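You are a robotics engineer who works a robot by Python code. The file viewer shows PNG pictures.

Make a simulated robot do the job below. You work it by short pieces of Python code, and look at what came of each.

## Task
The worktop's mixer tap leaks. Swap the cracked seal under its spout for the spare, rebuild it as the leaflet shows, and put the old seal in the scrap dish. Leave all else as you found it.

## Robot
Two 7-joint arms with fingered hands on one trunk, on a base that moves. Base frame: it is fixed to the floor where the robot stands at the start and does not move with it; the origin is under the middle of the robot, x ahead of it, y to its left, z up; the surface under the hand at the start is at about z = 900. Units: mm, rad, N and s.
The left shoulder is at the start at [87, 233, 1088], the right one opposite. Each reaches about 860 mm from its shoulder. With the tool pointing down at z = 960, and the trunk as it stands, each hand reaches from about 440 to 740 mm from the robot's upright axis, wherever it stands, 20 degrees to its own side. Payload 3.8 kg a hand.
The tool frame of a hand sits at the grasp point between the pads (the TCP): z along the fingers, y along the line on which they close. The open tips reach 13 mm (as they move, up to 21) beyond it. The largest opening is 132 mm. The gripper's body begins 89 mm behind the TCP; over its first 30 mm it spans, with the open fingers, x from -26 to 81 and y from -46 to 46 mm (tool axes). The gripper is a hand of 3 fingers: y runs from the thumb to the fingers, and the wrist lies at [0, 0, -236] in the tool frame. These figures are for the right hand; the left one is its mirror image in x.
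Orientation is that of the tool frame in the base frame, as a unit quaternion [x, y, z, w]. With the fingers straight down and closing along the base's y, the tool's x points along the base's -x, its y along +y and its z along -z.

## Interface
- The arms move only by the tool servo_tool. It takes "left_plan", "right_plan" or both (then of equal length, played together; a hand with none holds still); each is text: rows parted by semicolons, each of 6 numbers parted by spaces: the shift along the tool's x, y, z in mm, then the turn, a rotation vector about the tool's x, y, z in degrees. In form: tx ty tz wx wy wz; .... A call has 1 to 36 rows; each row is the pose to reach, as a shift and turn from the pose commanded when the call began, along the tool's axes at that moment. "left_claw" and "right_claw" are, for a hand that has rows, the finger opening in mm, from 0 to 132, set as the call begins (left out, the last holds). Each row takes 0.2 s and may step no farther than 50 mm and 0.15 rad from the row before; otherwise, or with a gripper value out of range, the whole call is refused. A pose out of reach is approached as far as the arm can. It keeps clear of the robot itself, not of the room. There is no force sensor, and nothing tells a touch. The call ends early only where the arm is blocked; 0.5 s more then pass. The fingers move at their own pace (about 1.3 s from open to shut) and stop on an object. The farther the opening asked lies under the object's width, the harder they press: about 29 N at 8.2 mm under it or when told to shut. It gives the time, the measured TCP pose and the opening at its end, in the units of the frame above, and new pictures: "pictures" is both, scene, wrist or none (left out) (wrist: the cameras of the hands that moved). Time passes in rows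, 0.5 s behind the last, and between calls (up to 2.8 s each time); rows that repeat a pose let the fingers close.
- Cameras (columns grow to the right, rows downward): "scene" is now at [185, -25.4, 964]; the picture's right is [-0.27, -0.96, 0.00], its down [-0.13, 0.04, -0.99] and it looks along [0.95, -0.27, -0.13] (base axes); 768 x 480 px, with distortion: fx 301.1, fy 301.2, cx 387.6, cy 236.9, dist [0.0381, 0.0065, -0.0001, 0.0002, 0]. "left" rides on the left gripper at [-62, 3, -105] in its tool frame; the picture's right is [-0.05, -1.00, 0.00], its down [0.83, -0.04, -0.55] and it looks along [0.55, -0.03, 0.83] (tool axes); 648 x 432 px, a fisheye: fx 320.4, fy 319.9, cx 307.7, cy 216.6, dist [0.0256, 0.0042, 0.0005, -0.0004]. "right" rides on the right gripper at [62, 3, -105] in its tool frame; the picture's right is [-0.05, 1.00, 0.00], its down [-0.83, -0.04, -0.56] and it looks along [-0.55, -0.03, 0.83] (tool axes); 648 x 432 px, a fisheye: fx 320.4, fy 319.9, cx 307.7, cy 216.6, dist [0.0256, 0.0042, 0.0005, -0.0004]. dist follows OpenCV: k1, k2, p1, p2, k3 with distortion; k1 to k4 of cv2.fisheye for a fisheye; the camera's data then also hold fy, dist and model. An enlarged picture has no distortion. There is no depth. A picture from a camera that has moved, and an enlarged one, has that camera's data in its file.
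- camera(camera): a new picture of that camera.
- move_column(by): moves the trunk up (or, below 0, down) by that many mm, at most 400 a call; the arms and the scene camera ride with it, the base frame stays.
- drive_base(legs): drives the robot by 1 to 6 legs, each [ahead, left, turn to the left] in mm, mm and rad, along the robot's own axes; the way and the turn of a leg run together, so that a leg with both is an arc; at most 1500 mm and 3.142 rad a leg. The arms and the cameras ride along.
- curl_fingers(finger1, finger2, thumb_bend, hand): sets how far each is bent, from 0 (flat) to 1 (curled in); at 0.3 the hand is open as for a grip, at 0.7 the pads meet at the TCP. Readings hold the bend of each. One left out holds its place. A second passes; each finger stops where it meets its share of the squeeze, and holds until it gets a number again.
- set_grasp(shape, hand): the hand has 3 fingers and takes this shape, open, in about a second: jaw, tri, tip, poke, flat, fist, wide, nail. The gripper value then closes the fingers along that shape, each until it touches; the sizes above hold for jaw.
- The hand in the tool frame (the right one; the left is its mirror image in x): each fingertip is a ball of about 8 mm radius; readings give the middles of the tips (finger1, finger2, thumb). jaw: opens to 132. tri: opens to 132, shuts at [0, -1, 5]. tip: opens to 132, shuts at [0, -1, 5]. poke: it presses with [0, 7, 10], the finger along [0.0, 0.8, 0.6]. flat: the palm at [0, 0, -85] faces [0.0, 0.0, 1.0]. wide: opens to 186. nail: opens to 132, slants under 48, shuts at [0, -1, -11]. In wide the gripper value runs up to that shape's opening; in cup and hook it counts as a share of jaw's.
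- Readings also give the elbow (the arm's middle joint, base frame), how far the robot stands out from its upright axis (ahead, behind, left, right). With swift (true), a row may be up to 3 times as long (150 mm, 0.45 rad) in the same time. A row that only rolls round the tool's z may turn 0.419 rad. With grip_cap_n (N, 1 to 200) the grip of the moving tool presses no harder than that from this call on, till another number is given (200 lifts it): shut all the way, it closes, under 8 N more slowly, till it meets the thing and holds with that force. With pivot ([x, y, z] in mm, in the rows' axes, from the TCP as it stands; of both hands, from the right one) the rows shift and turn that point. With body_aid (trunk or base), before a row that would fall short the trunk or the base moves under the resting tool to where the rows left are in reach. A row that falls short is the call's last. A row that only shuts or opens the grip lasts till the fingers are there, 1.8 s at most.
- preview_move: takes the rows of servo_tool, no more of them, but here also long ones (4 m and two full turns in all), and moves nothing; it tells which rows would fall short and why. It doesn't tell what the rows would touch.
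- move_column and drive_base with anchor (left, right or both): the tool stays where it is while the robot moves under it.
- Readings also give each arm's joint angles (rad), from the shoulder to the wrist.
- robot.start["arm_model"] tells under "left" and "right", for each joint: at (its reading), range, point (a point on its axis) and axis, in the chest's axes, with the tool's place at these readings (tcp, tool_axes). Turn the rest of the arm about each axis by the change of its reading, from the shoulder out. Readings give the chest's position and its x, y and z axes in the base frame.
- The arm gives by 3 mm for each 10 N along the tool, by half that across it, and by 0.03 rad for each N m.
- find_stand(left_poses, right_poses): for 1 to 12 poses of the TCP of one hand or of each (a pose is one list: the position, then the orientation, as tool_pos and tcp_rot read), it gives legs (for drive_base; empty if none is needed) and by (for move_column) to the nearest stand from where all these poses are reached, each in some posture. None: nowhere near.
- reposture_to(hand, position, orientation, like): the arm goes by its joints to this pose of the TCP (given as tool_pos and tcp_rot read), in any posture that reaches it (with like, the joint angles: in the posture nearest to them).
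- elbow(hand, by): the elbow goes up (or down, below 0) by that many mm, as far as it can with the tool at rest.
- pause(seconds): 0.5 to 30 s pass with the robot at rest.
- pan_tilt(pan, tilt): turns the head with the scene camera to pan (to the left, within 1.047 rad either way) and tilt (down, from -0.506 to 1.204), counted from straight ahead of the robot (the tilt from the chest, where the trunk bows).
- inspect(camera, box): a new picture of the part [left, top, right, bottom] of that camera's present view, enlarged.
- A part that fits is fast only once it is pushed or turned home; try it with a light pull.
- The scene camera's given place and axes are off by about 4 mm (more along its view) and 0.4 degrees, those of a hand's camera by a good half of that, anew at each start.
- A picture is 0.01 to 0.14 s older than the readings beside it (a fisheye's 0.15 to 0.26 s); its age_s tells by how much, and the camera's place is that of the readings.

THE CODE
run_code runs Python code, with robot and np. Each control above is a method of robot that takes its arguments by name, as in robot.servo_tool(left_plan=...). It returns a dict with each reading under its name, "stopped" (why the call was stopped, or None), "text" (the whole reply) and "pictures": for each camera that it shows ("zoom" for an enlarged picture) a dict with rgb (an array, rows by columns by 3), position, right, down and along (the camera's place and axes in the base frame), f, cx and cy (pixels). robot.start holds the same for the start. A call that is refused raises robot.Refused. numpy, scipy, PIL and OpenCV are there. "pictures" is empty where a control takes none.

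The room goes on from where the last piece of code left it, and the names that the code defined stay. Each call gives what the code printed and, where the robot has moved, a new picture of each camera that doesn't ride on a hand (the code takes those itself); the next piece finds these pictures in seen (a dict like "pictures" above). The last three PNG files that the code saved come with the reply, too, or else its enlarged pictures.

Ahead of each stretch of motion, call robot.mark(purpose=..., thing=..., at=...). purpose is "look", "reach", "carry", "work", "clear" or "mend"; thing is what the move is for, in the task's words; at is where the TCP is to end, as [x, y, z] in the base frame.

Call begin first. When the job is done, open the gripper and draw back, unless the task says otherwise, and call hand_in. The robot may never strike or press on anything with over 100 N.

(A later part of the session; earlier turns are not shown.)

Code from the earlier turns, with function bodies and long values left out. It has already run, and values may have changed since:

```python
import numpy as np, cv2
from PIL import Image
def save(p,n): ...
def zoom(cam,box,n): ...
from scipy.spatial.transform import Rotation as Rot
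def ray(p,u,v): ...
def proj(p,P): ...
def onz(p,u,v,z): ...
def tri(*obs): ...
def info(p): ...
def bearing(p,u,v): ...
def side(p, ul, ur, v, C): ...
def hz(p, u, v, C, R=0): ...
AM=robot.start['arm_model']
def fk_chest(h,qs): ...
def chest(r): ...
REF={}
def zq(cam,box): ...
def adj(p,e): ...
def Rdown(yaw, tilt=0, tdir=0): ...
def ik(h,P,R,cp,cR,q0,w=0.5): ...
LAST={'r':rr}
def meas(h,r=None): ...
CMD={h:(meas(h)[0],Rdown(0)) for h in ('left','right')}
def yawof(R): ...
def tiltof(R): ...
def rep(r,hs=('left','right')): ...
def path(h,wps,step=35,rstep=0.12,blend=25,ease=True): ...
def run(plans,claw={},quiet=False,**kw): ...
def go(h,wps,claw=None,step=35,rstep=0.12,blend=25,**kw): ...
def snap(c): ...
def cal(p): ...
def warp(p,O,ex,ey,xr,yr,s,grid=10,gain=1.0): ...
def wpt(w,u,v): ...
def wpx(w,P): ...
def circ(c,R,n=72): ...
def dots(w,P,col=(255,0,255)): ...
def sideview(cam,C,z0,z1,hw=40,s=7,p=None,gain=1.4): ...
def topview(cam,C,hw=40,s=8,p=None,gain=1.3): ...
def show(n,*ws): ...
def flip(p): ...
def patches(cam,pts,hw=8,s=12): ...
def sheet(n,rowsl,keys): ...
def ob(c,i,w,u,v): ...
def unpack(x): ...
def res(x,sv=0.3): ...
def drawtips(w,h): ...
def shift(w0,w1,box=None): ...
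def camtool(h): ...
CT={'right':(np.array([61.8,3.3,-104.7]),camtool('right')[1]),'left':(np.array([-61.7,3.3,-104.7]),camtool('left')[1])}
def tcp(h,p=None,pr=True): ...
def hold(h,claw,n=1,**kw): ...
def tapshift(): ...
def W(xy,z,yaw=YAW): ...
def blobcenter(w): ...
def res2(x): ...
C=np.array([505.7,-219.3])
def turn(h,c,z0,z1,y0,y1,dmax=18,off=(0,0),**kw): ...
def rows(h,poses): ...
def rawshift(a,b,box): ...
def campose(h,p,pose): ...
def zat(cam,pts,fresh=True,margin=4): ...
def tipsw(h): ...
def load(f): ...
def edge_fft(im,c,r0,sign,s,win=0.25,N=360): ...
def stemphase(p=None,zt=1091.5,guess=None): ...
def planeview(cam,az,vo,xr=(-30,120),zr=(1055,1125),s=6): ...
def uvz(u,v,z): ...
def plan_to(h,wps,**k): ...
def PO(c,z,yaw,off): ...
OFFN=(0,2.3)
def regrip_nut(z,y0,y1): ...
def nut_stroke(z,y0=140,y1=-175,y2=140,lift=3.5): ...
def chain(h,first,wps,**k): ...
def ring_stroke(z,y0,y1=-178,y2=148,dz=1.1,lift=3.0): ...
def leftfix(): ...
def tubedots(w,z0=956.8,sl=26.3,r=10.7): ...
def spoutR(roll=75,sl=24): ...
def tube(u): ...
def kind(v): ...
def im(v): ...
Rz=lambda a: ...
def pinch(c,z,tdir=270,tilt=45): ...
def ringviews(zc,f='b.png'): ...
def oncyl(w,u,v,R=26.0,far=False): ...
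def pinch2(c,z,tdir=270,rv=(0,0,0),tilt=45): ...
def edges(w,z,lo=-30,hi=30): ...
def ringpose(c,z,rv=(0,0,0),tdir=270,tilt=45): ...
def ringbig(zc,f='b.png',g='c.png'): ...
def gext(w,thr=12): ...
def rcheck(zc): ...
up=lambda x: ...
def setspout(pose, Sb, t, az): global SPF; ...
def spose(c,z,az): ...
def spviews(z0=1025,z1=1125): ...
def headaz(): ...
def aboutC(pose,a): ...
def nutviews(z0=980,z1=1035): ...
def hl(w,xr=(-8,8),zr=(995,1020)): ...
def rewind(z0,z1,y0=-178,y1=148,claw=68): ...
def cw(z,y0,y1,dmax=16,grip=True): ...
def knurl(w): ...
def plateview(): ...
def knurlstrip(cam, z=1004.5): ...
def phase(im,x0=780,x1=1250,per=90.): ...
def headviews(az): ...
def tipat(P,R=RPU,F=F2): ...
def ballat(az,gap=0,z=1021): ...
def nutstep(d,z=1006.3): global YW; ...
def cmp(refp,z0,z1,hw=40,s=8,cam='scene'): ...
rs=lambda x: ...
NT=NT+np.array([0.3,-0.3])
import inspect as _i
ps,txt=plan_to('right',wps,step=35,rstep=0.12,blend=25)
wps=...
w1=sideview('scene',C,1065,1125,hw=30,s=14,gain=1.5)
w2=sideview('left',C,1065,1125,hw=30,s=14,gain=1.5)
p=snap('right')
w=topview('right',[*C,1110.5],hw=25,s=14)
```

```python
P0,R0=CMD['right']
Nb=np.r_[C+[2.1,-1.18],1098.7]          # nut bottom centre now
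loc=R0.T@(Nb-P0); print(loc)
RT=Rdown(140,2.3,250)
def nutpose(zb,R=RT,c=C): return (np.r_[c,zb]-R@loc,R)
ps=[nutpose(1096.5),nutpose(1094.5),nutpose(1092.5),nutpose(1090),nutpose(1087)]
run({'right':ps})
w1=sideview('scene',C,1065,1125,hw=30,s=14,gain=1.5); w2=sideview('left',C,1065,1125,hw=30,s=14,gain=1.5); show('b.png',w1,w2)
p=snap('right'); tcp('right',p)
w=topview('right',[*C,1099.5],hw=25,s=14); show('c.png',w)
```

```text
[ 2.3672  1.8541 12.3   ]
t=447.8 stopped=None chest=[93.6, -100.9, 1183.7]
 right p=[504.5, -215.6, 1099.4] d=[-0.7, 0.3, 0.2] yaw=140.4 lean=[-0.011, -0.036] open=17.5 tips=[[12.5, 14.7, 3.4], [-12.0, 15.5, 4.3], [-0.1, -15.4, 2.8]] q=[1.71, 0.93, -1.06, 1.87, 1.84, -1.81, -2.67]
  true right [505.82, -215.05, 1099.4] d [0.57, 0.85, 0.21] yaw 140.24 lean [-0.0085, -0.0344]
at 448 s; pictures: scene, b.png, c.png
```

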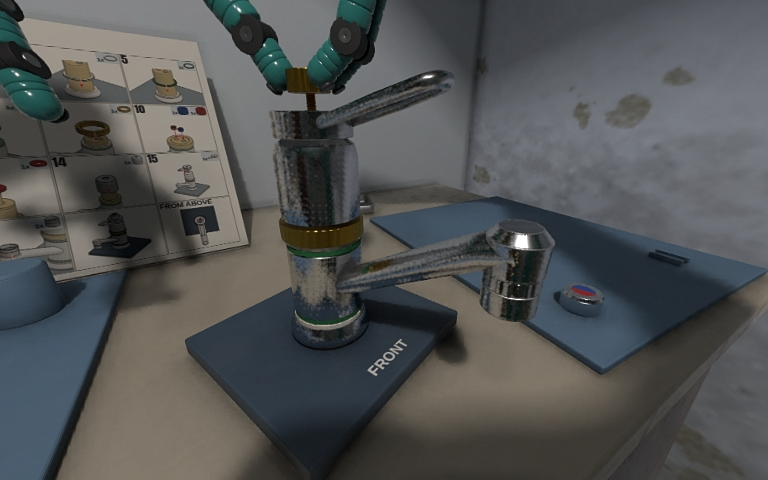

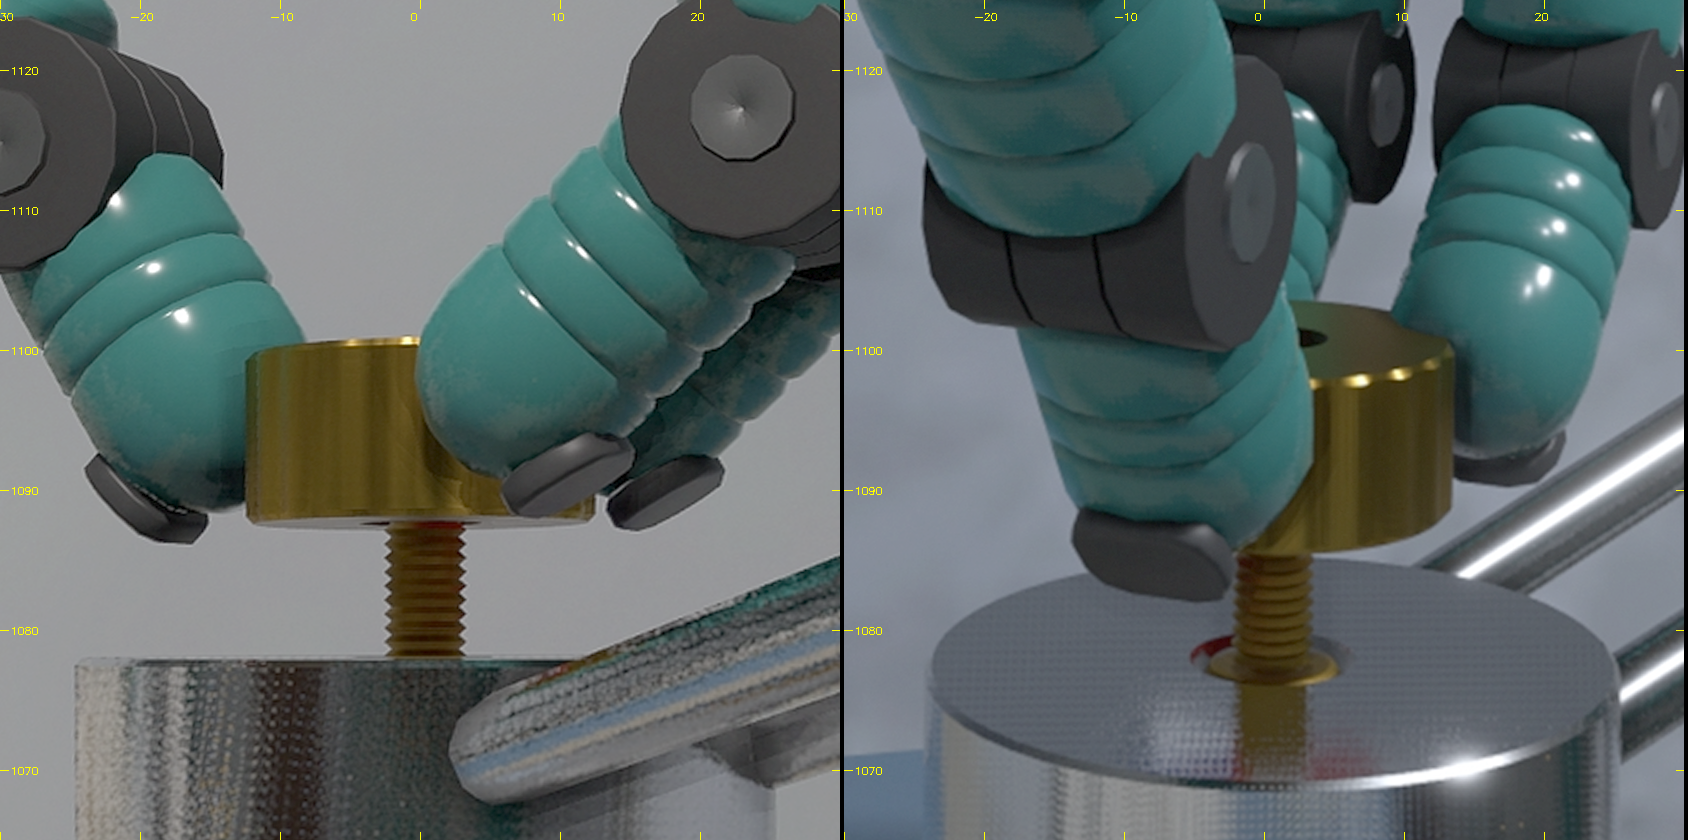

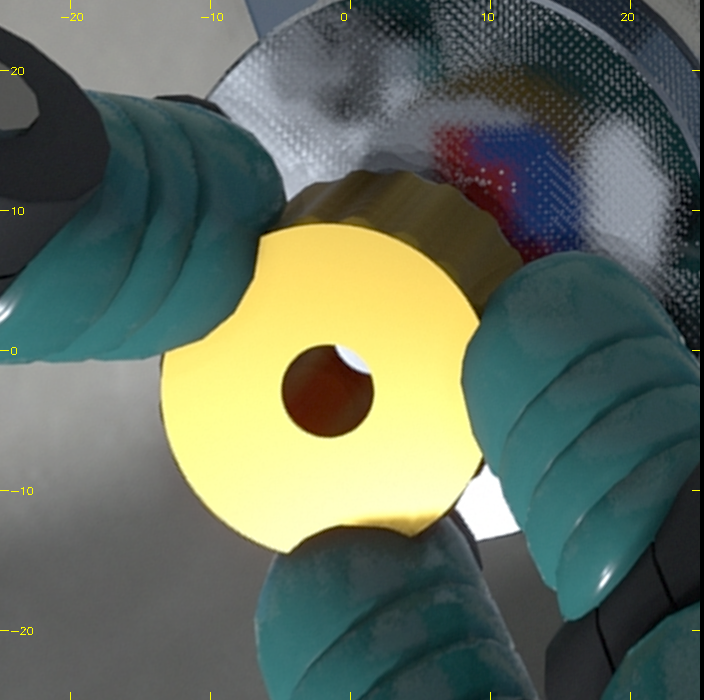

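```python
C2=C+[1.2,-1.1]
ps=[nutpose(1085.5,c=C2),nutpose(1083.2,c=C2),nutpose(1081.2,c=C2)]
run({'right':ps})
w1=sideview('scene',C,1065,1125,hw=30,s=14,gain=1.5); w2=sideview('left',C,1065,1125,hw=30,s=14,gain=1.5); show('b.png',w1,w2)
p=snap('right'); tcp('right',p)
pl=snap('left'); Image.fromarray(pl['rgb']).save('a.png')
w3=sideview('left',C,1050,1220,hw=100,s=4,gain=1.5,p=dict(pl,cam='left')); w4=sideview('scene',C,1050,1170,hw=100,s=4,gain=1.5,p=dict(snap('scene'),cam='scene')); show('c.png',w3,w4)
```

```text
t=448.7 stopped=None chest=[93.6, -100.8, 1183.7]
 right p=[505.5, -218.4, 1093.1] d=[-0.9, -1.4, -0.3] yaw=140.2 lean=[-0.01, -0.035] open=17.5 tips=[[12.5, 14.7, 3.4], [-12.0, 15.5, 4.3], [-0.1, -15.4, 2.8]] q=[1.7, 0.94, -1.06, 1.87, 1.83, -1.8, -2.67]
  true right [508.3, -216.84, 1093.76] d [1.85, 0.15, 0.38] yaw 140.30 lean [-0.0073, -0.0339]
at 449 s; pictures: scene, b.png, a.png, c.png
```

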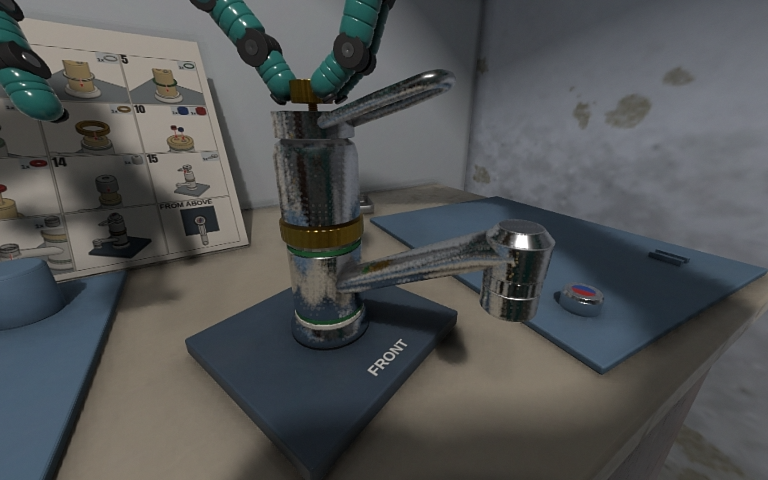

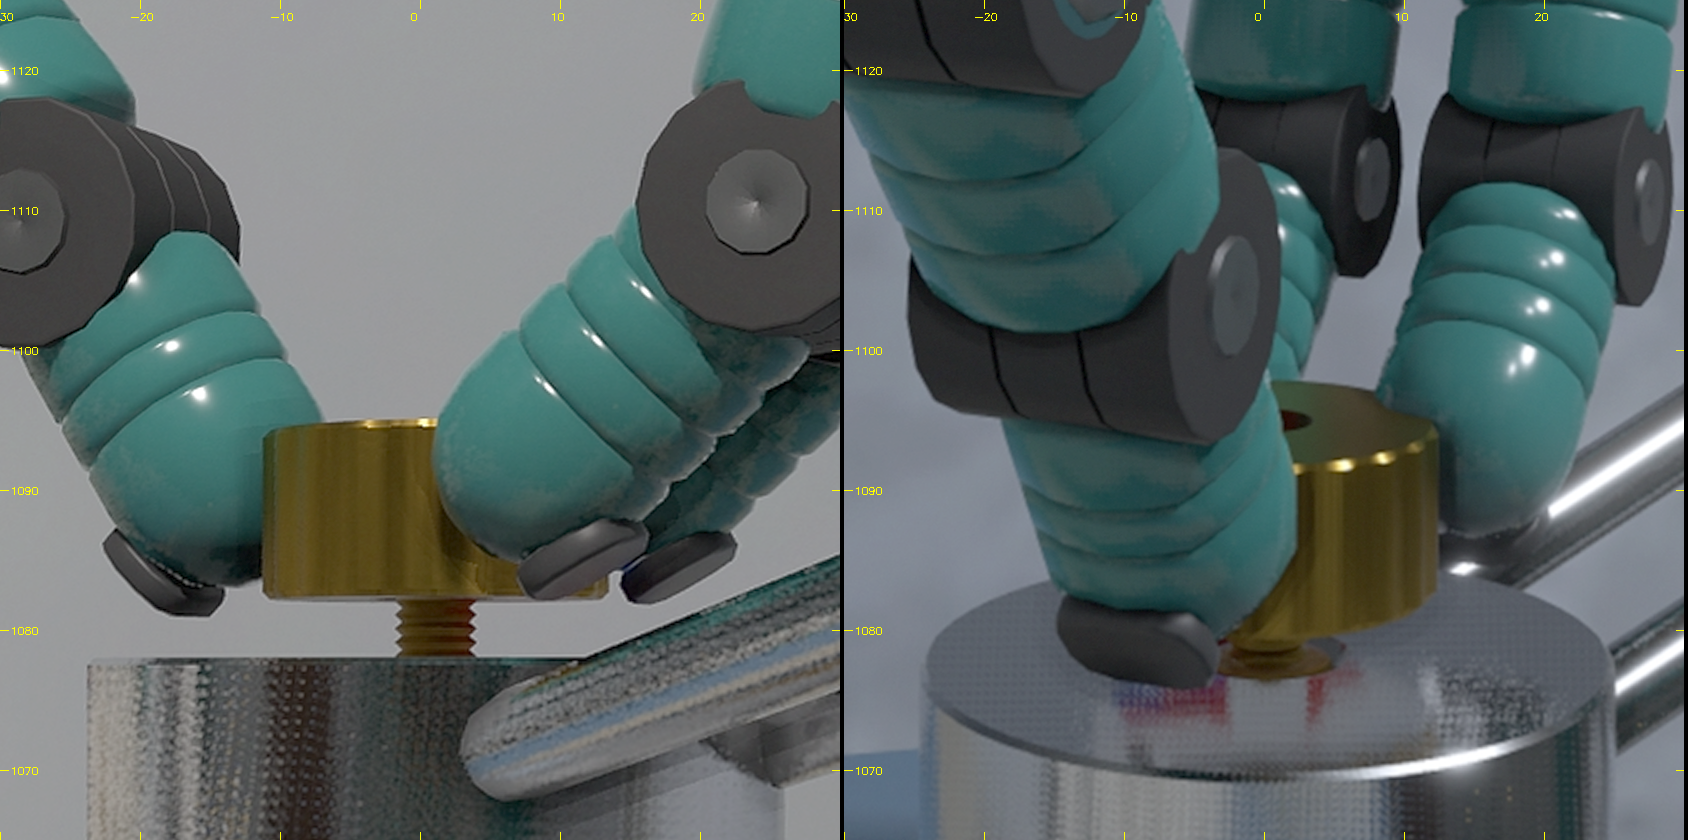

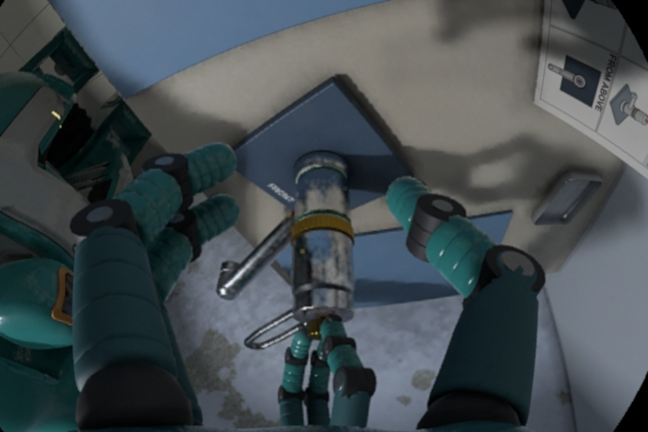

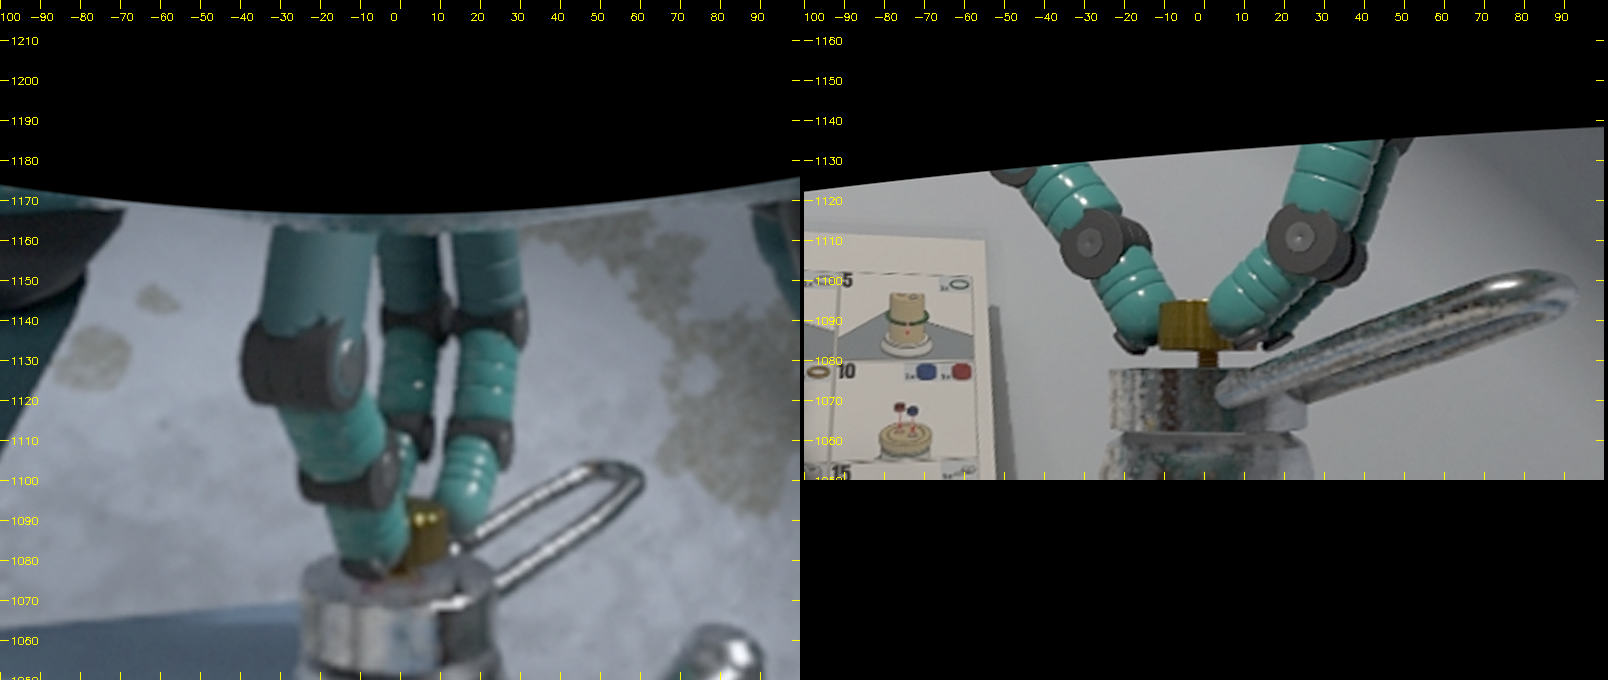

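```python
def toolpt(p,h,u,v,x):
    B=np.stack([p['right'],p['down'],p['along']],1); R=B@CT[h][1].T; P=p['position']-R@CT[h][0]
    o,d=ray(p,u,v); o=R.T@(o-P); d=R.T@d; t=(x-o[0])/d[0]; return (o+t*d).round(1)
print('left thumb k1',toolpt(pl,'left',441,206,-9.5),'k2',toolpt(pl,'left',515,261,-11))
print('left finger k1',toolpt(pl,'left',165,161,-21),'k2',toolpt(pl,'left',99,213,-22))
print('right thumb (17.5) k1',toolpt(p,'right',227,198,9.5),'k2',toolpt(p,'right',139,249,11),'finger k1',toolpt(p,'right',398,157,21),'k2',toolpt(p,'right',472,203,22))
AZ=201.5; U=np.array([np.cos(np.radians(AZ)),np.sin(np.radians(AZ)),0]); Vv=np.array([np.cos(np.radians(AZ-90)),np.sin(np.radians(AZ-90)),0])
ws=sideview('scene',C+[-40,-20],1055,1115,hw=55,s=8,gain=1.5); wl=sideview('left',C+[-40,-20],1055,1115,hw=55,s=8,gain=1.5)
def loop(u0=22,u1=81,z0=1069.5,z1=1088,v=11.5):
    sl=(z1-z0)/(u1-u0); pts=[]
    for s_ in (-1,1):
        for u in np.linspace(u0,u1,12): pts.append(uvz(u,s_*v,z0+sl*(u-u0)))
    for a in np.linspace(-np.pi/2,np.pi/2,9): pts.append(uvz(u1+v*np.cos(a)*0.96,v*np.sin(a),z1+sl*v*np.cos(a)))
    return np.array(pts)
L=loop(); dots(ws,L); dots(wl,L); show('b.png',ws,wl)
```

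```text
left thumb k1 [ -9.5 -45.2 -16.5] k2 [-11.  -57.9 -46.9]
left finger k1 [-21.   47.1 -14.9] k2 [-22.   52.4 -47.5]
right thumb (17.5) k1 [  9.5 -27.  -12.1] k2 [ 11.  -47.4 -40.7] finger k1 [ 21.   30.7 -10.4] k2 [ 22.   42.5 -41.6]
at 449 s; pictures: b.png
```

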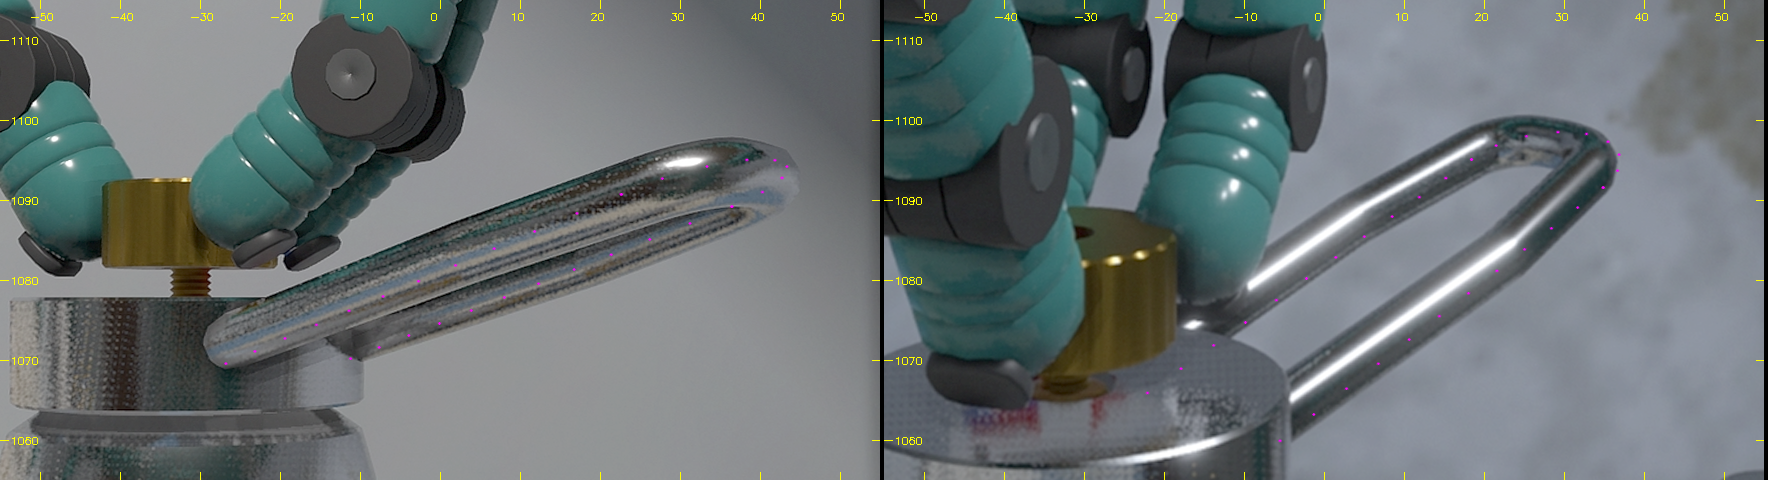

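```python
def handpts(o,mir=-1):
    f=(o-13)/47.; L=lambda a,b: np.array(a,float)+(np.array(b,float)-np.array(a,float))*f
    th=[(L([0,-15.4,3],[0,-39,3.1]),8),(L([0,-27,-12.1],[0,-45.2,-16.5]),11),(L([0,-47.4,-40.7],[0,-57.9,-46.9]),13),(np.array([0,-35,-95.]),14)]
    out={'t':th}
    for n,x in (('f1',12*mir),('f2',-12*mir)):
        out[n]=[(L([x,15,4.3],[x,38,4.5]),8),(L([x,30.7,-10.4],[x,47.1,-14.9]),11),(L([x,42.5,-41.6],[x,52.4,-47.5]),12.5),(np.array([x,35,-100.]),13)]
    P=[];Rr=[];tag=[]
    for n,c in out.items():
        for i in range(3):
            for t in np.linspace(0,1,4,endpoint=False):
                P.append(c[i][0]*(1-t)+c[i+1][0]*t); Rr.append(c[i][1] if t==0 else 9.5 if i else 8.3); tag.append(n if (i==0) else 'x')
    for x in (-65,-30,10):
        for y in (-30,0,30):
            for z in (-105,-135):
                if x==-65 and y!=0: continue
                P.append(np.array([-x*mir,y,z])); Rr.append(18); tag.append('x')
    for z in (-170,-200,-236): P.append(np.array([0,0,z])); Rr.append(45); tag.append('x')
    return np.array(P),np.array(Rr),np.array(tag),{n:c[0][0] for n,c in out.items()}
# right hand's swept profile (r,z) at opening 30, TCP 1091..1095
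Pr,Rrr,_,_=handpts(32,1); PROF=np.array([[np.hypot(p_[0],p_[1]-2),z0-p_[2],r_] for p_,r_ in zip(Pr,Rrr) for z0 in (1091,1096)])
LV=np.array([uvz(u,s_*(11.5 if u<68 else 11.5-(u-68)*0.25),1071.7+(u-22)*0.305) for s_ in(-1,1) for u in np.arange(22,88,3)]+[uvz(89,0,1092)])
SP=np.array([uvz(u,0,1005+u*0.15) for u in np.arange(25,131,8)]+[uvz(131,0,1021)])
def clear(P,R,o,skip):
    Q,r_,tag,_=handpts(o); Q=P+Q@R.T; rad=np.hypot(*(Q[:,:2]-C).T)
    d=np.hypot(rad[:,None]-PROF[:,0],Q[:,2][:,None]-PROF[:,1])-r_[:,None]-PROF[:,2]
    dl=np.linalg.norm(Q[:,None]-LV,axis=2).min(1)-r_-4
    ds=np.linalg.norm(Q[:,None]-SP,axis=2).min(1)-r_-15
    db=np.where(Q[:,2]<1090,rad-r_-30,99)
    return d.min(),dl[~np.isin(tag,skip)].min(),min(ds.min(),db.min())
cp,cR=chest(LAST['r']) if _i.signature(chest).parameters else chest(); q0=np.array(LAST['r']['left_joint angles'])
RES=[]
for o in (20,40,60,80):
  tips=handpts(o)[3]
  for who in ('t','f1','f2'):
    for yaw in range(-20,181,10):
      for tilt in (45,55,65,75):
        for td in range(235,296,10):
            R=Rdown(yaw,tilt,td); P=uvz(70,23.5,1086.3)-R@tips[who]; Wp=P-236*R[:,2]
            if Wp[0]<415: continue
            a,b,c_=clear(P,R,o,[who])
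            if a>6 and b>5 and c_>8: RES.append((a,b,c_,o,who,yaw,tilt,td,Wp.round(0)))
RES.sort(key=lambda x:-min(x[0],25)); print(len(RES))
R=Rdown(82,62,262); print('old plan',clear(uvz(79,23.5,1086)-R@handpts(20)[3]['t'],R,20,['t']))
for x in RES[:40]: print(np.round(x[:3],1),x[3:])
```

```text
169
old plan (np.float64(-7.73581813291532), np.float64(5.837926534735317), np.float64(37.507382394092474))
[21.3 13.6  9.3] (20, 'f2', 130, 75, 275, array([ 419.,   14., 1129.]))
[21.3 16.  15.9] (20, 'f2', 140, 75, 275, array([ 416.,   14., 1128.]))
[20.8 14.7 19.3] (20, 'f2', 140, 65, 275, array([ 417.,    3., 1168.]))
[20.8 16.6  9.6] (20, 'f2', 130, 75, 265, array([ 457.,   13., 1128.]))
[20.5 16.8 14. ] (80, 'f2', 160, 75, 275, array([ 420.,   22., 1102.]))
[20.5 16.5 15.9] (40, 'f2', 150, 75, 275, array([ 417.,   17., 1120.]))
[20.3 15.8 10.5] (40, 'f2', 140, 65, 275, array([ 423.,    7., 1162.]))
[19.8 14.8 12.4] (20, 'f2', 130, 65, 275, array([ 420.,    3., 1169.]))
[19.7 16.8 14.4] (60, 'f2', 160, 75, 275, array([ 416.,   19., 1110.]))
[18.1 13.1 22.3] (20, 'f2', 140, 55, 275, array([ 418.,  -14., 1207.]))
[17.9 13.7 15.2] (20, 'f2', 130, 55, 275, array([ 422.,  -15., 1207.]))
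[17.8 18.  11.2] (80, 'f2', 150, 65, 275, array([ 429.,   15., 1146.]))
[17.2 16.6 13.7] (60, 'f2', 150, 65, 275, array([ 423.,   11., 1153.]))
[17.  15.4 19.4] (40, 'f2', 150, 65, 275, array([ 418.,    7., 1161.]))
[17.  15.5 12. ] (20, 'f2', 130, 65, 265, array([ 456.,    3., 1168.]))
[16.6 16.5 16.1] (80, 'f2', 130, 45, 285, array([ 419.,  -28., 1234.]))
[16.5 16.1 17.3] (20, 'f2', 140, 75, 265, array([ 453.,   14., 1127.]))
[16.5 16.6 10.2] (40, 'f2', 140, 75, 265, array([ 459.,   15., 1120.]))
[16.3  9.6  8.1] (20, 't', -20, 75, 275, array([ 419.,   12., 1132.]))
[16.3 17.7 23.5] (80, 'f2', 160, 65, 275, array([ 420.,   15., 1144.]))
[16.3 14.5 14.6] (40, 'f2', 140, 55, 275, array([ 425.,  -10., 1201.]))
[16.  13.4  9.8] (40, 'f2', 130, 45, 275, array([ 432.,  -34., 1238.]))
[15.7 11.9 17.3] (20, 'f2', 130, 45, 275, array([ 424.,  -39., 1242.]))
[15.6 11.2 24.6] (20, 'f2', 140, 45, 275, array([ 420.,  -38., 1241.]))
[15.4 16.4  8.7] (60, 't', -10, 75, 275, array([ 421.,   18., 1112.]))
[15.4 15.9 30.8] (80, 't', 140, 75, 265, array([ 423.,   -1., 1187.]))
[15.3 17.5 22.1] (80, 'f2', 160, 75, 265, array([ 454.,   21., 1101.]))
[15.  16.8  8.1] (80, 'f2', 120, 45, 285, array([ 425.,  -31., 1239.]))
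[15.  13.8 29.3] (60, 't', 140, 75, 265, array([ 429.,    1., 1179.]))
[14.8 11.8 27.8] (40, 't', 140, 75, 265, array([ 435.,    2., 1171.]))
[14.8 15.9 10.6] (60, 'f2', 140, 55, 275, array([ 431.,   -5., 1195.]))
[14.7 15.7 30.3] (80, 't', 130, 75, 265, array([ 417.,    1., 1182.]))
[14.7 16.3 25.1] (60, 'f2', 160, 65, 275, array([ 417.,   11., 1152.]))
[14.7 10.  25.3] (20, 't', 140, 75, 265, array([ 441.,    4., 1163.]))
[14.6 16.8  9.5] (60, 'f2', 150, 75, 265, array([ 458.,   18., 1110.]))
[14.3 14.1 14.3] (20, 'f2', 130, 55, 265, array([ 455.,  -15., 1207.]))
[14.1 16.8 30.4] (80, 'f2', 170, 75, 265, array([ 446.,   22., 1102.]))
[14.  16.1 33.7] (80, 't', 140, 65, 265, array([ 421.,  -22., 1224.]))
[13.9 13.4 28.5] (60, 't', 130, 75, 265, array([ 424.,    2., 1175.]))
[13.8 17.3 11.9] (80, 'f2', 140, 55, 275, array([ 438.,   -0., 1190.]))
at 449 s; pictures: none, as the robot has not moved
```

```python
rg=np.array(AM['left']['range']); print(rg.round(2).tolist(), q0)
out=[]
for x in RES:
    a,b,c_,o,who,yaw,tilt,td,Wp=x
    if a<10 or c_<11: continue
    R=Rdown(yaw,tilt,td); P=uvz(70,23.5,1086.3)-R@handpts(o)[3][who]
    q,e,el=ik('left',P,R,cp,cR,q0)
    m=np.minimum(q-rg[:,0],rg[:,1]-q).min()
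    ang=np.degrees(Rot.from_matrix(CMD['left'][1].T@R).magnitude())
    out.append((e,m,x,q,el,ang,P))
out=[o_ for o_ in out if o_[0]<1]; out.sort(key=lambda o_:-o_[1]); print(len(out))
for e,m,x,q,el,ang,P in out[:25]: print('m %.2f'%m,np.round(x[:3],0),x[3:],q.round(2).tolist(),el.round(0),'turn %.0f'%ang,P.round(0))
```

```text
[[-1.15, 2.97], [-0.4, 2.57], [-2.57, 2.57], [0.03, 2.51], [-2.86, 2.86], [-2.01, 2.01], [-3.0, 3.0]] [ 1.674  0.846 -1.124  1.623 -1.176  1.492  0.782]
70
m 0.52 [11. 16. 12.] (20, 'f2', 130, 75, 255, array([ 494.,    6., 1127.])) [1.32, 0.85, -1.22, 1.99, -0.68, 0.49, 1.4] [ 414.  294. 1144.] turn 80 [ 435. -214. 1066.]
m 0.46 [12.  7. 16.] (20, 't', 130, 75, 255, array([ 480.,   -1., 1163.])) [1.46, 0.89, -1.28, 2.05, -0.59, 0.41, 1.42] [ 420.  291. 1185.] turn 80 [ 421. -221. 1102.]
m 0.44 [11.  9. 20.] (40, 't', 130, 75, 255, array([ 474.,   -2., 1171.])) [1.49, 0.9, -1.3, 2.08, -0.56, 0.39, 1.43] [ 420.  292. 1195.] turn 80 [ 415. -222. 1110.]
m 0.42 [11. 12. 16.] (20, 'f2', 130, 45, 265, array([ 453.,  -39., 1241.])) [1.93, 0.88, -1.55, 2.09, -1.16, 0.52, 2.15] [ 418.  249. 1313.] turn 65 [ 438. -205. 1074.]
m 0.41 [11. 12. 23.] (60, 't', 130, 75, 255, array([ 468.,   -2., 1179.])) [1.52, 0.91, -1.31, 2.1, -0.54, 0.36, 1.43] [ 420.  292. 1205.] turn 80 [ 409. -222. 1118.]
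m 0.40 [10. 17. 16.] (80, 't', -10, 75, 265, array([ 457.,   19., 1101.])) [1.05, 0.81, -1.02, 2.11, -1.36, 0.47, -0.66] [ 383.  308. 1071.] turn 96 [ 438. -208. 1040.]
m 0.39 [11. 14. 27.] (80, 't', 130, 75, 255, array([ 462.,   -3., 1187.])) [1.56, 0.92, -1.32, 2.13, -0.51, 0.34, 1.43] [ 419.  292. 1215.] turn 80 [ 403. -223. 1126.]
m 0.38 [10. 17. 15.] (80, 'f2', 150, 65, 265, array([ 462.,   14., 1144.])) [1.72, 0.95, -1.68, 2.13, -0.41, 0.14, 1.49] [ 417.  288. 1255.] turn 89 [ 443. -199. 1044.]
m 0.38 [14. 14. 14.] (20, 'f2', 130, 55, 265, array([ 455.,  -15., 1207.])) [1.93, 0.92, -1.68, 2.13, -0.96, 0.26, 1.87] [ 414.  263. 1310.] turn 69 [ 438. -208. 1071.]
m 0.38 [11. 16. 12.] (80, 'f2', 130, 45, 275, array([ 447.,  -25., 1230.])) [1.48, 0.82, -1.06, 2.13, -1.64, 0.93, 2.34] [ 430.  271. 1188.] turn 64 [ 462. -191. 1063.]
m 0.38 [15. 18. 22.] (80, 'f2', 160, 75, 265, array([ 454.,   21., 1101.])) [1.46, 0.94, -1.51, 2.14, -0.19, 0.13, 1.28] [ 412.  306. 1183.] turn 101 [ 434. -206. 1040.]
m 0.37 [12. 16. 14.] (40, 'f2', 140, 65, 265, array([ 458.,    6., 1161.])) [1.76, 0.95, -1.65, 2.14, -0.54, 0.14, 1.49] [ 417.  283. 1265.] turn 81 [ 440. -207. 1061.]
m 0.37 [13. 16. 14.] (40, 'f2', 150, 75, 265, array([ 454.,   16., 1119.])) [1.49, 0.94, -1.49, 2.15, -0.3, 0.12, 1.27] [ 414.  303. 1195.] turn 93 [ 434. -211. 1058.]
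m 0.37 [10. 13. 22.] (20, 'f2', 140, 55, 265, array([ 451.,  -14., 1206.])) [2.03, 0.91, -1.81, 2.15, -0.64, 0.18, 1.76] [ 408.  252. 1336.] turn 77 [ 434. -207. 1071.]
m 0.36 [17. 15. 12.] (20, 'f2', 130, 65, 265, array([ 456.,    3., 1168.])) [1.75, 0.95, -1.62, 2.15, -0.73, 0.15, 1.52] [ 417.  284. 1264.] turn 73 [ 438. -211. 1069.]
m 0.36 [12. 16. 16.] (60, 'f2', 160, 75, 265, array([ 451.,   19., 1110.])) [1.49, 0.94, -1.52, 2.15, -0.14, 0.11, 1.26] [ 413.  304. 1193.] turn 101 [ 431. -208. 1049.]
m 0.36 [16. 16. 17.] (20, 'f2', 140, 75, 265, array([ 453.,   14., 1127.])) [1.5, 0.94, -1.47, 2.15, -0.46, 0.12, 1.27] [ 414.  302. 1196.] turn 86 [ 434. -213. 1066.]
m 0.35 [13. 15. 20.] (20, 'f2', 140, 65, 265, array([ 452.,    3., 1168.])) [1.8, 0.95, -1.68, 2.16, -0.47, 0.12, 1.45] [ 416.  280. 1276.] turn 81 [ 434. -210. 1068.]
m 0.35 [12. 16. 24.] (20, 'f2', 150, 75, 265, array([ 450.,   14., 1127.])) [1.53, 0.94, -1.5, 2.17, -0.24, 0.1, 1.23] [ 415.  301. 1204.] turn 93 [ 430. -213. 1066.]
m 0.35 [14. 17. 30.] (80, 'f2', 170, 75, 265, array([ 446.,   22., 1102.])) [1.48, 0.94, -1.54, 2.17, 0.03, 0.1, 1.24] [ 412.  306. 1190.] turn 109 [ 426. -205. 1040.]
m 0.34 [11. 14. 18.] (60, 'f2', 140, 45, 275, array([ 433.,  -27., 1231.])) [1.35, 0.73, -0.9, 2.17, -1.73, 1.1, 2.55] [ 431.  259. 1143.] turn 73 [ 448. -193. 1064.]
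m 0.34 [10. 16. 22.] (60, 'f2', 170, 75, 265, array([ 444.,   19., 1111.])) [1.51, 0.95, -1.55, 2.18, 0.07, 0.09, 1.23] [ 413.  304. 1199.] turn 109 [ 425. -208. 1050.]
m 0.34 [16. 12. 17.] (20, 'f2', 130, 45, 275, array([ 424.,  -39., 1242.])) [1.43, 0.73, -0.96, 2.18, -1.72, 1.06, 2.44] [ 438.  251. 1167.] turn 64 [ 439. -205. 1075.]
m 0.33 [13. 13. 19.] (40, 'f2', 140, 45, 275, array([ 427.,  -33., 1236.])) [1.35, 0.7, -0.88, 2.18, -1.75, 1.13, 2.58] [ 434.  251. 1140.] turn 73 [ 441. -199. 1069.]
m 0.33 [16. 11. 25.] (20, 'f2', 140, 45, 275, array([ 420.,  -38., 1241.])) [1.35, 0.67, -0.87, 2.19, -1.76, 1.16, 2.61] [ 437.  242. 1138.] turn 73 [ 435. -204. 1074.]
at 449 s; pictures: none, as the robot has not moved
```

```python
RB=Rdown(132,60,265); TB=np.array([11.7,18.5,4.5])
def block(gap,u=68,z=1085.8): return (uvz(u,23.5+gap,z)-RB@TB,RB)
wps=[(np.array([462,-135,1078.]),Rdown(112,48,260)),block(25),block(3.5)]
ps,txt=plan_to('left',wps,step=30,rstep=0.13,blend=20); print(len(ps),txt)
for i,(P,R) in enumerate(ps): print(P.round(0),np.round(clear(P,R,max(20,60-i*10),['f2']),0),(P-236*R[:,2]).round(0))
```

```text
12 every row is in reach
left fingertips at the last pose, as now bent (base frame): [[403.0, -214.0, 1084.0], [420.0, -224.0, 1098.0], [466.0, -194.0, 1043.0]]
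[ 538.  -77. 1081.] [ 76. 138.  99.] [ 572.    6. 1299.]
[ 526.  -86. 1080.] [ 69. 124.  91.] [ 565.   12. 1291.]
[ 514.  -95. 1080.] [ 58. 112.  80.] [ 556.   18. 1283.]
[ 502. -104. 1079.] [ 49. 101.  69.] [ 545.   24. 1273.]
[ 491. -113. 1079.] [42. 91. 61.] [ 532.   29. 1263.]
[ 479. -122. 1079.] [37. 84. 55.] [ 517.   33. 1252.]
[ 467. -132. 1078.] [33. 74. 52.] [ 500.   36. 1241.]
[ 456. -145. 1076.] [29. 63. 46.] [ 485.   35. 1227.]
[ 445. -161. 1073.] [26. 50. 38.] [ 471.   29. 1211.]
[ 435. -178. 1071.] [26. 41. 34.] [ 456.   22. 1194.]
[ 434. -195. 1069.] [22. 26. 25.] [ 452.    8. 1187.]
[ 438. -205. 1069.] [15. 17. 16.] [ 456.   -1. 1187.]
at 449 s; pictures: scene
```

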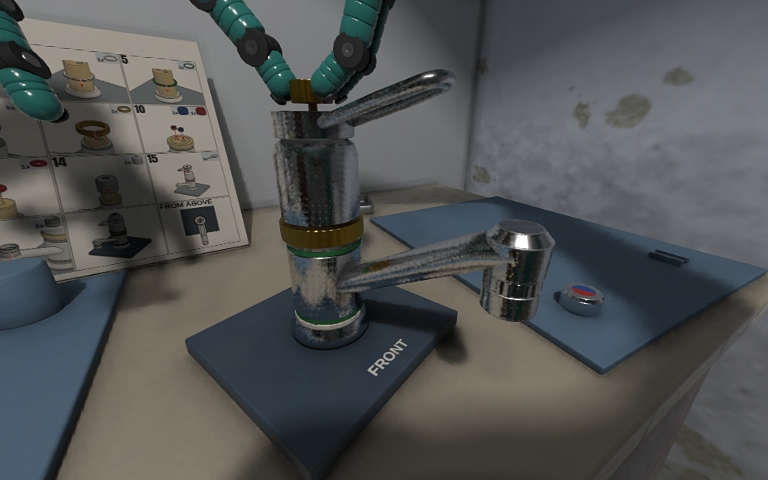

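```python
robot.mark(purpose='reach',thing='lever (hold it against turning)',at=block(0)[0].round(0).tolist())
run({'left':ps},{'left':20})
rep(LAST['r'],['right'])
pl=snap('left'); Image.fromarray(pl['rgb']).save('a.png'); tcp('left',pl)
T=uvz(68,15,1086)
ws=sideview('scene',T,1055,1115,hw=40,s=10,gain=1.5); wl=sideview('left',T,1055,1115,hw=40,s=10,gain=1.5); show('b.png',ws,wl)
p=snap('right'); Image.fromarray(p['rgb']).save('c.png')
```

```text
t=452.1 stopped=None chest=[93.7, -100.7, 1183.6]
 left p=[438.3, -201.8, 1070.3] d=[0.4, 3.1, 0.9] yaw=112.9 lean=[-0.079, -0.862] open=19.5 tips=[[-11.9, 17.9, 4.6], [12.1, 17.6, 5.6], [0.7, -18.4, 3.7]] q=[1.48, 0.92, -1.23, 2.15, -1.36, 0.52, 2.13]
t=452.1 stopped=None chest=[93.7, -100.7, 1183.6]
 right p=[505.4, -218.3, 1093.1] d=[-1.0, -1.3, -0.3] yaw=140.2 lean=[-0.011, -0.036] open=17.5 tips=[[12.5, 14.7, 3.4], [-12.0, 15.5, 4.3], [-0.1, -15.4, 2.8]] q=[1.7, 0.94, -1.06, 1.87, 1.83, -1.8, -2.67]
  true left [436.86, -202.67, 1069.95] d [-1.0, 2.19, 0.53] yaw 112.81 lean [-0.0814, -0.8619]
at 452 s; pictures: scene, a.png, b.png, c.png
```

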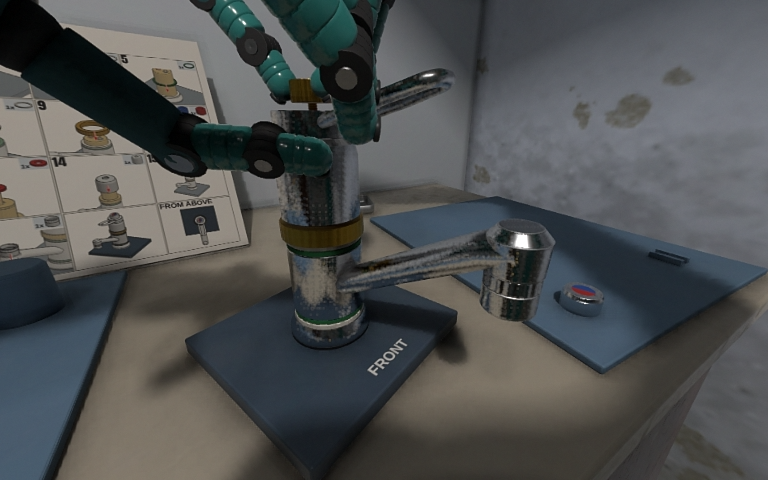

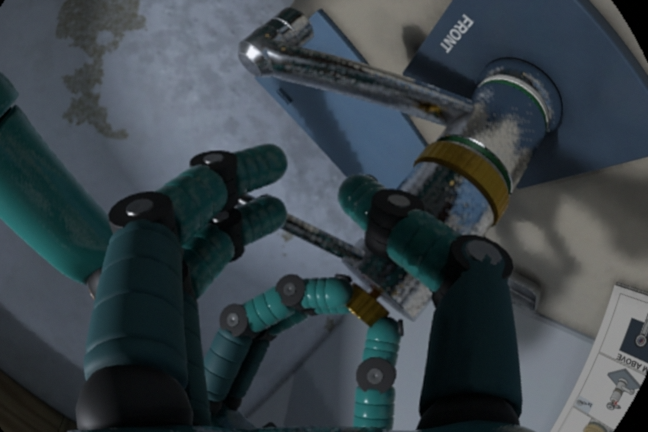

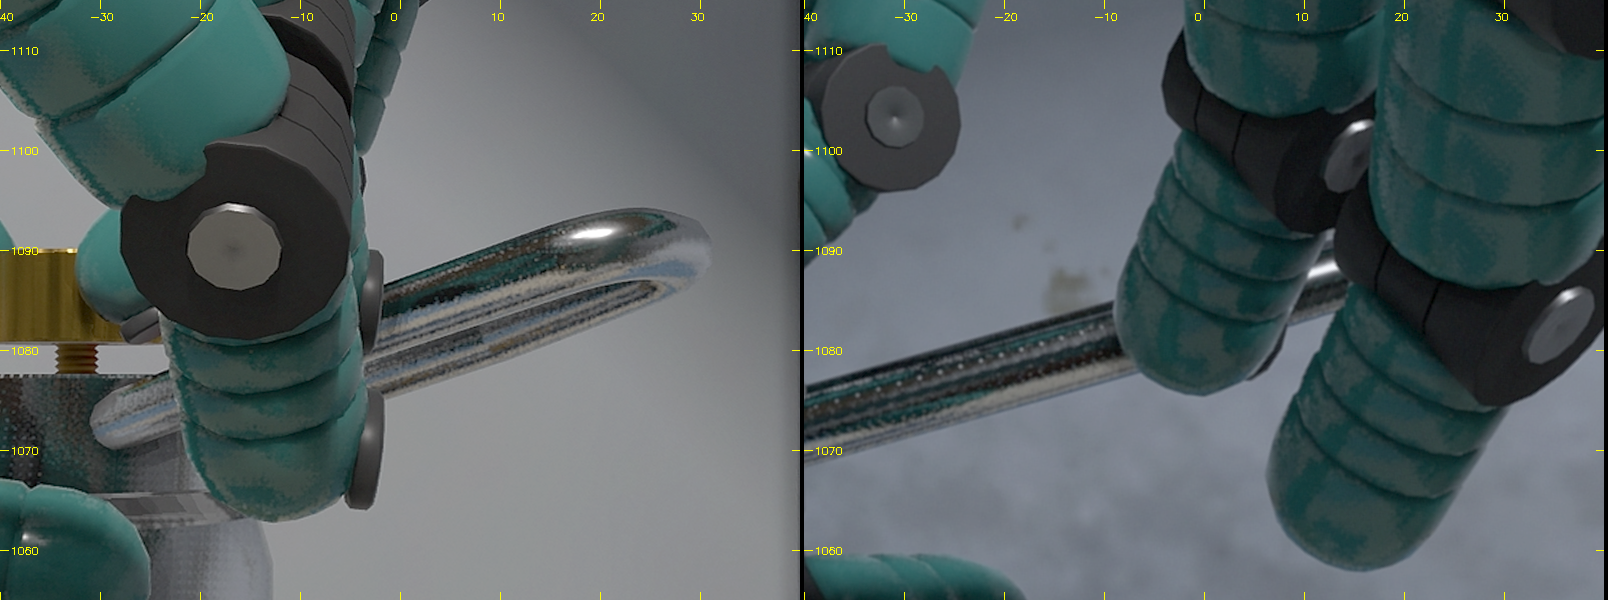

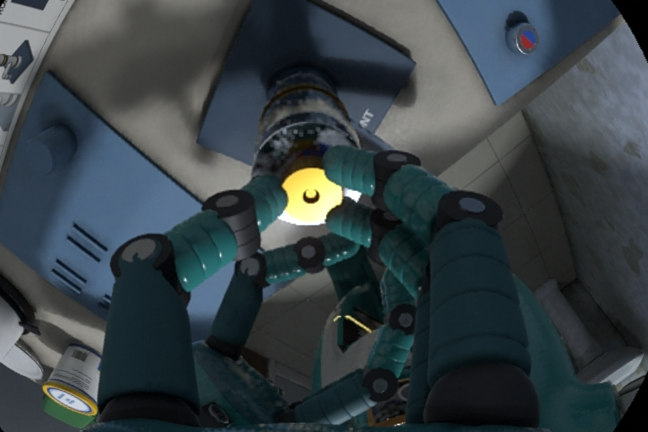

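```python
Pl,Rl=tcp('left',pl); tip=Pl+Rl@np.array(LAST['r']['left_fingertips'][1]); d=tip-np.r_[C,0]; print('tip u,v,z',(d@U).round(1),(d@Vv).round(1),tip[2].round(1))
Pm,Rm=meas('left'); tip2=Pm+Rm@np.array(LAST['r']['left_fingertips'][1]); d=tip2-np.r_[C,0]; print('tip (meas) u,v,z',(d@U).round(1),(d@Vv).round(1),tip2[2].round(1))
# triangulate ball from the two zooms
def rayw(w,u,v):
    o=cal(w['src'])['position']; P=wpt(w,u,v); d=P-o; return o,d/np.linalg.norm(d)
o,dd=rayw(wl,1199-804,312); 
for t in np.arange(125,140,3): 
    Q=o+t*dd; e=Q-np.r_[C,0]; print(t,(e@U).round(1),(e@Vv).round(1),Q[2].round(1), 'scene px',wpx(ws,Q[None]).round(0))
CR=np.array([504.8,-218.9]); P0,R0=CMD['right']; c0=(P0+R0@np.array([-0.3,2.45,5]))[:2]; print(c0)
def about(pose,c,a,dz,sh=(0,0)): return (np.r_[c,0]+Rz(a)@(pose[0]-np.r_[c,0])+np.r_[sh,dz],Rz(a)@pose[1])
n=20; v=np.ones(n); v[0]=0.4; v[-1]=0.6; t=np.cumsum(v)/v.sum()
ps=[about(CMD['right'],c0,0,-1.2,(CR-c0))]+[about(CMD['right'],c0,-315*k,-1.2-0.9*k,(CR-c0)) for k in t]
print(Rz(90).round(2)); print(robot.preview_move(right_plan=rows('right',ps))['text'])
```

```text
true left [436.86, -202.67, 1069.95] d [-1.0, 2.19, 0.53] yaw 112.81 lean [-0.0814, -0.8619]
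tip u,v,z 67.8 28.4 1085.4
tip (meas) u,v,z 66.1 28.6 1085.8
125 65.1 35.0 1084.3 scene px [[241. 298.]]
128 65.5 32.0 1084.3 scene px [[266. 301.]]
131 65.8 29.0 1084.2 scene px [[290. 303.]]
134 66.2 26.0 1084.1 scene px [[314. 305.]]
137 66.5 23.1 1084.0 scene px [[337. 307.]]
[ 504.5739 -218.867 ]
[[ 0. -1.  0.]
 [ 1.  0.  0.]
 [ 0.  0.  1.]]
every row is in reach
right fingertips at the last pose, as now bent (base frame): [[518.0, -231.0, 1088.0], [494.0, -233.0, 1088.0], [504.0, -202.0, 1088.0]]
at 452 s; pictures: scene
```

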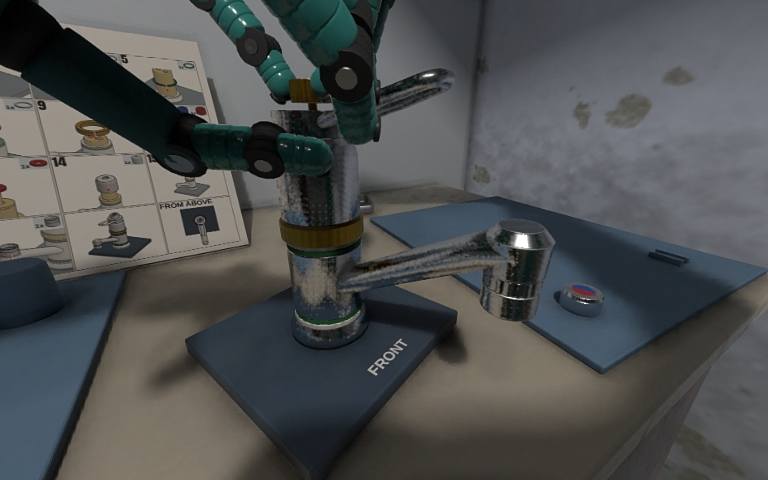

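```python
robot.mark(purpose='work',thing='lever nut',at=ps[-1][0].round(0).tolist())
PL,RL=CMD['left']; lp=[(PL-Vv*3.0,RL),(PL-Vv*4.8,RL)]
ps2=[about(CMD['right'],c0,0,-0.7,(CR-c0))]+ps
run({'right':ps2,'left':lp})
def nv(z0=1068,z1=1108,hw=26,s=16):
    w1=sideview('scene',C,z0,z1,hw=hw,s=s,gain=1.5); w2=sideview('left',C,z0,z1,hw=hw,s=s,gain=1.5); show('b.png',w1,w2); return w1,w2
nv()
ws=sideview('scene',T,1055,1115,hw=40,s=10,gain=1.5); wl=sideview('left',T,1055,1115,hw=40,s=10,gain=1.5); show('a.png',ws,wl)
p=snap('right'); tcp('right',p); Image.fromarray(p['rgb']).save('c.png')
```

```text
t=456.9 stopped=None chest=[93.4, -101.7, 1183.8]
 right p=[503.1, -216.8, 1093.9] d=[-1.7, -0.5, 2.6] yaw=-175.2 lean=[0.015, -0.035] open=17.4 tips=[[12.5, 14.7, 3.4], [-12.0, 15.5, 4.3], [-0.1, -15.4, 2.8]] q=[2.14, 1.03, -1.65, 1.91, 2.04, -1.42, 2.71]
 left p=[440.4, -207.0, 1068.7] d=[0.8, 2.3, -0.7] yaw=112.9 lean=[-0.079, -0.862] open=19.9 tips=[[-11.9, 17.9, 4.6], [12.1, 17.6, 5.6], [0.7, -18.4, 3.7]] q=[1.48, 0.9, -1.23, 2.13, -1.37, 0.52, 2.14]
  true right [505.64, -216.56, 1091.98] d [0.84, -0.31, 0.69] yaw -175.17 lean [0.0171, -0.0342]
at 457 s; pictures: scene, b.png, a.png, c.png
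```

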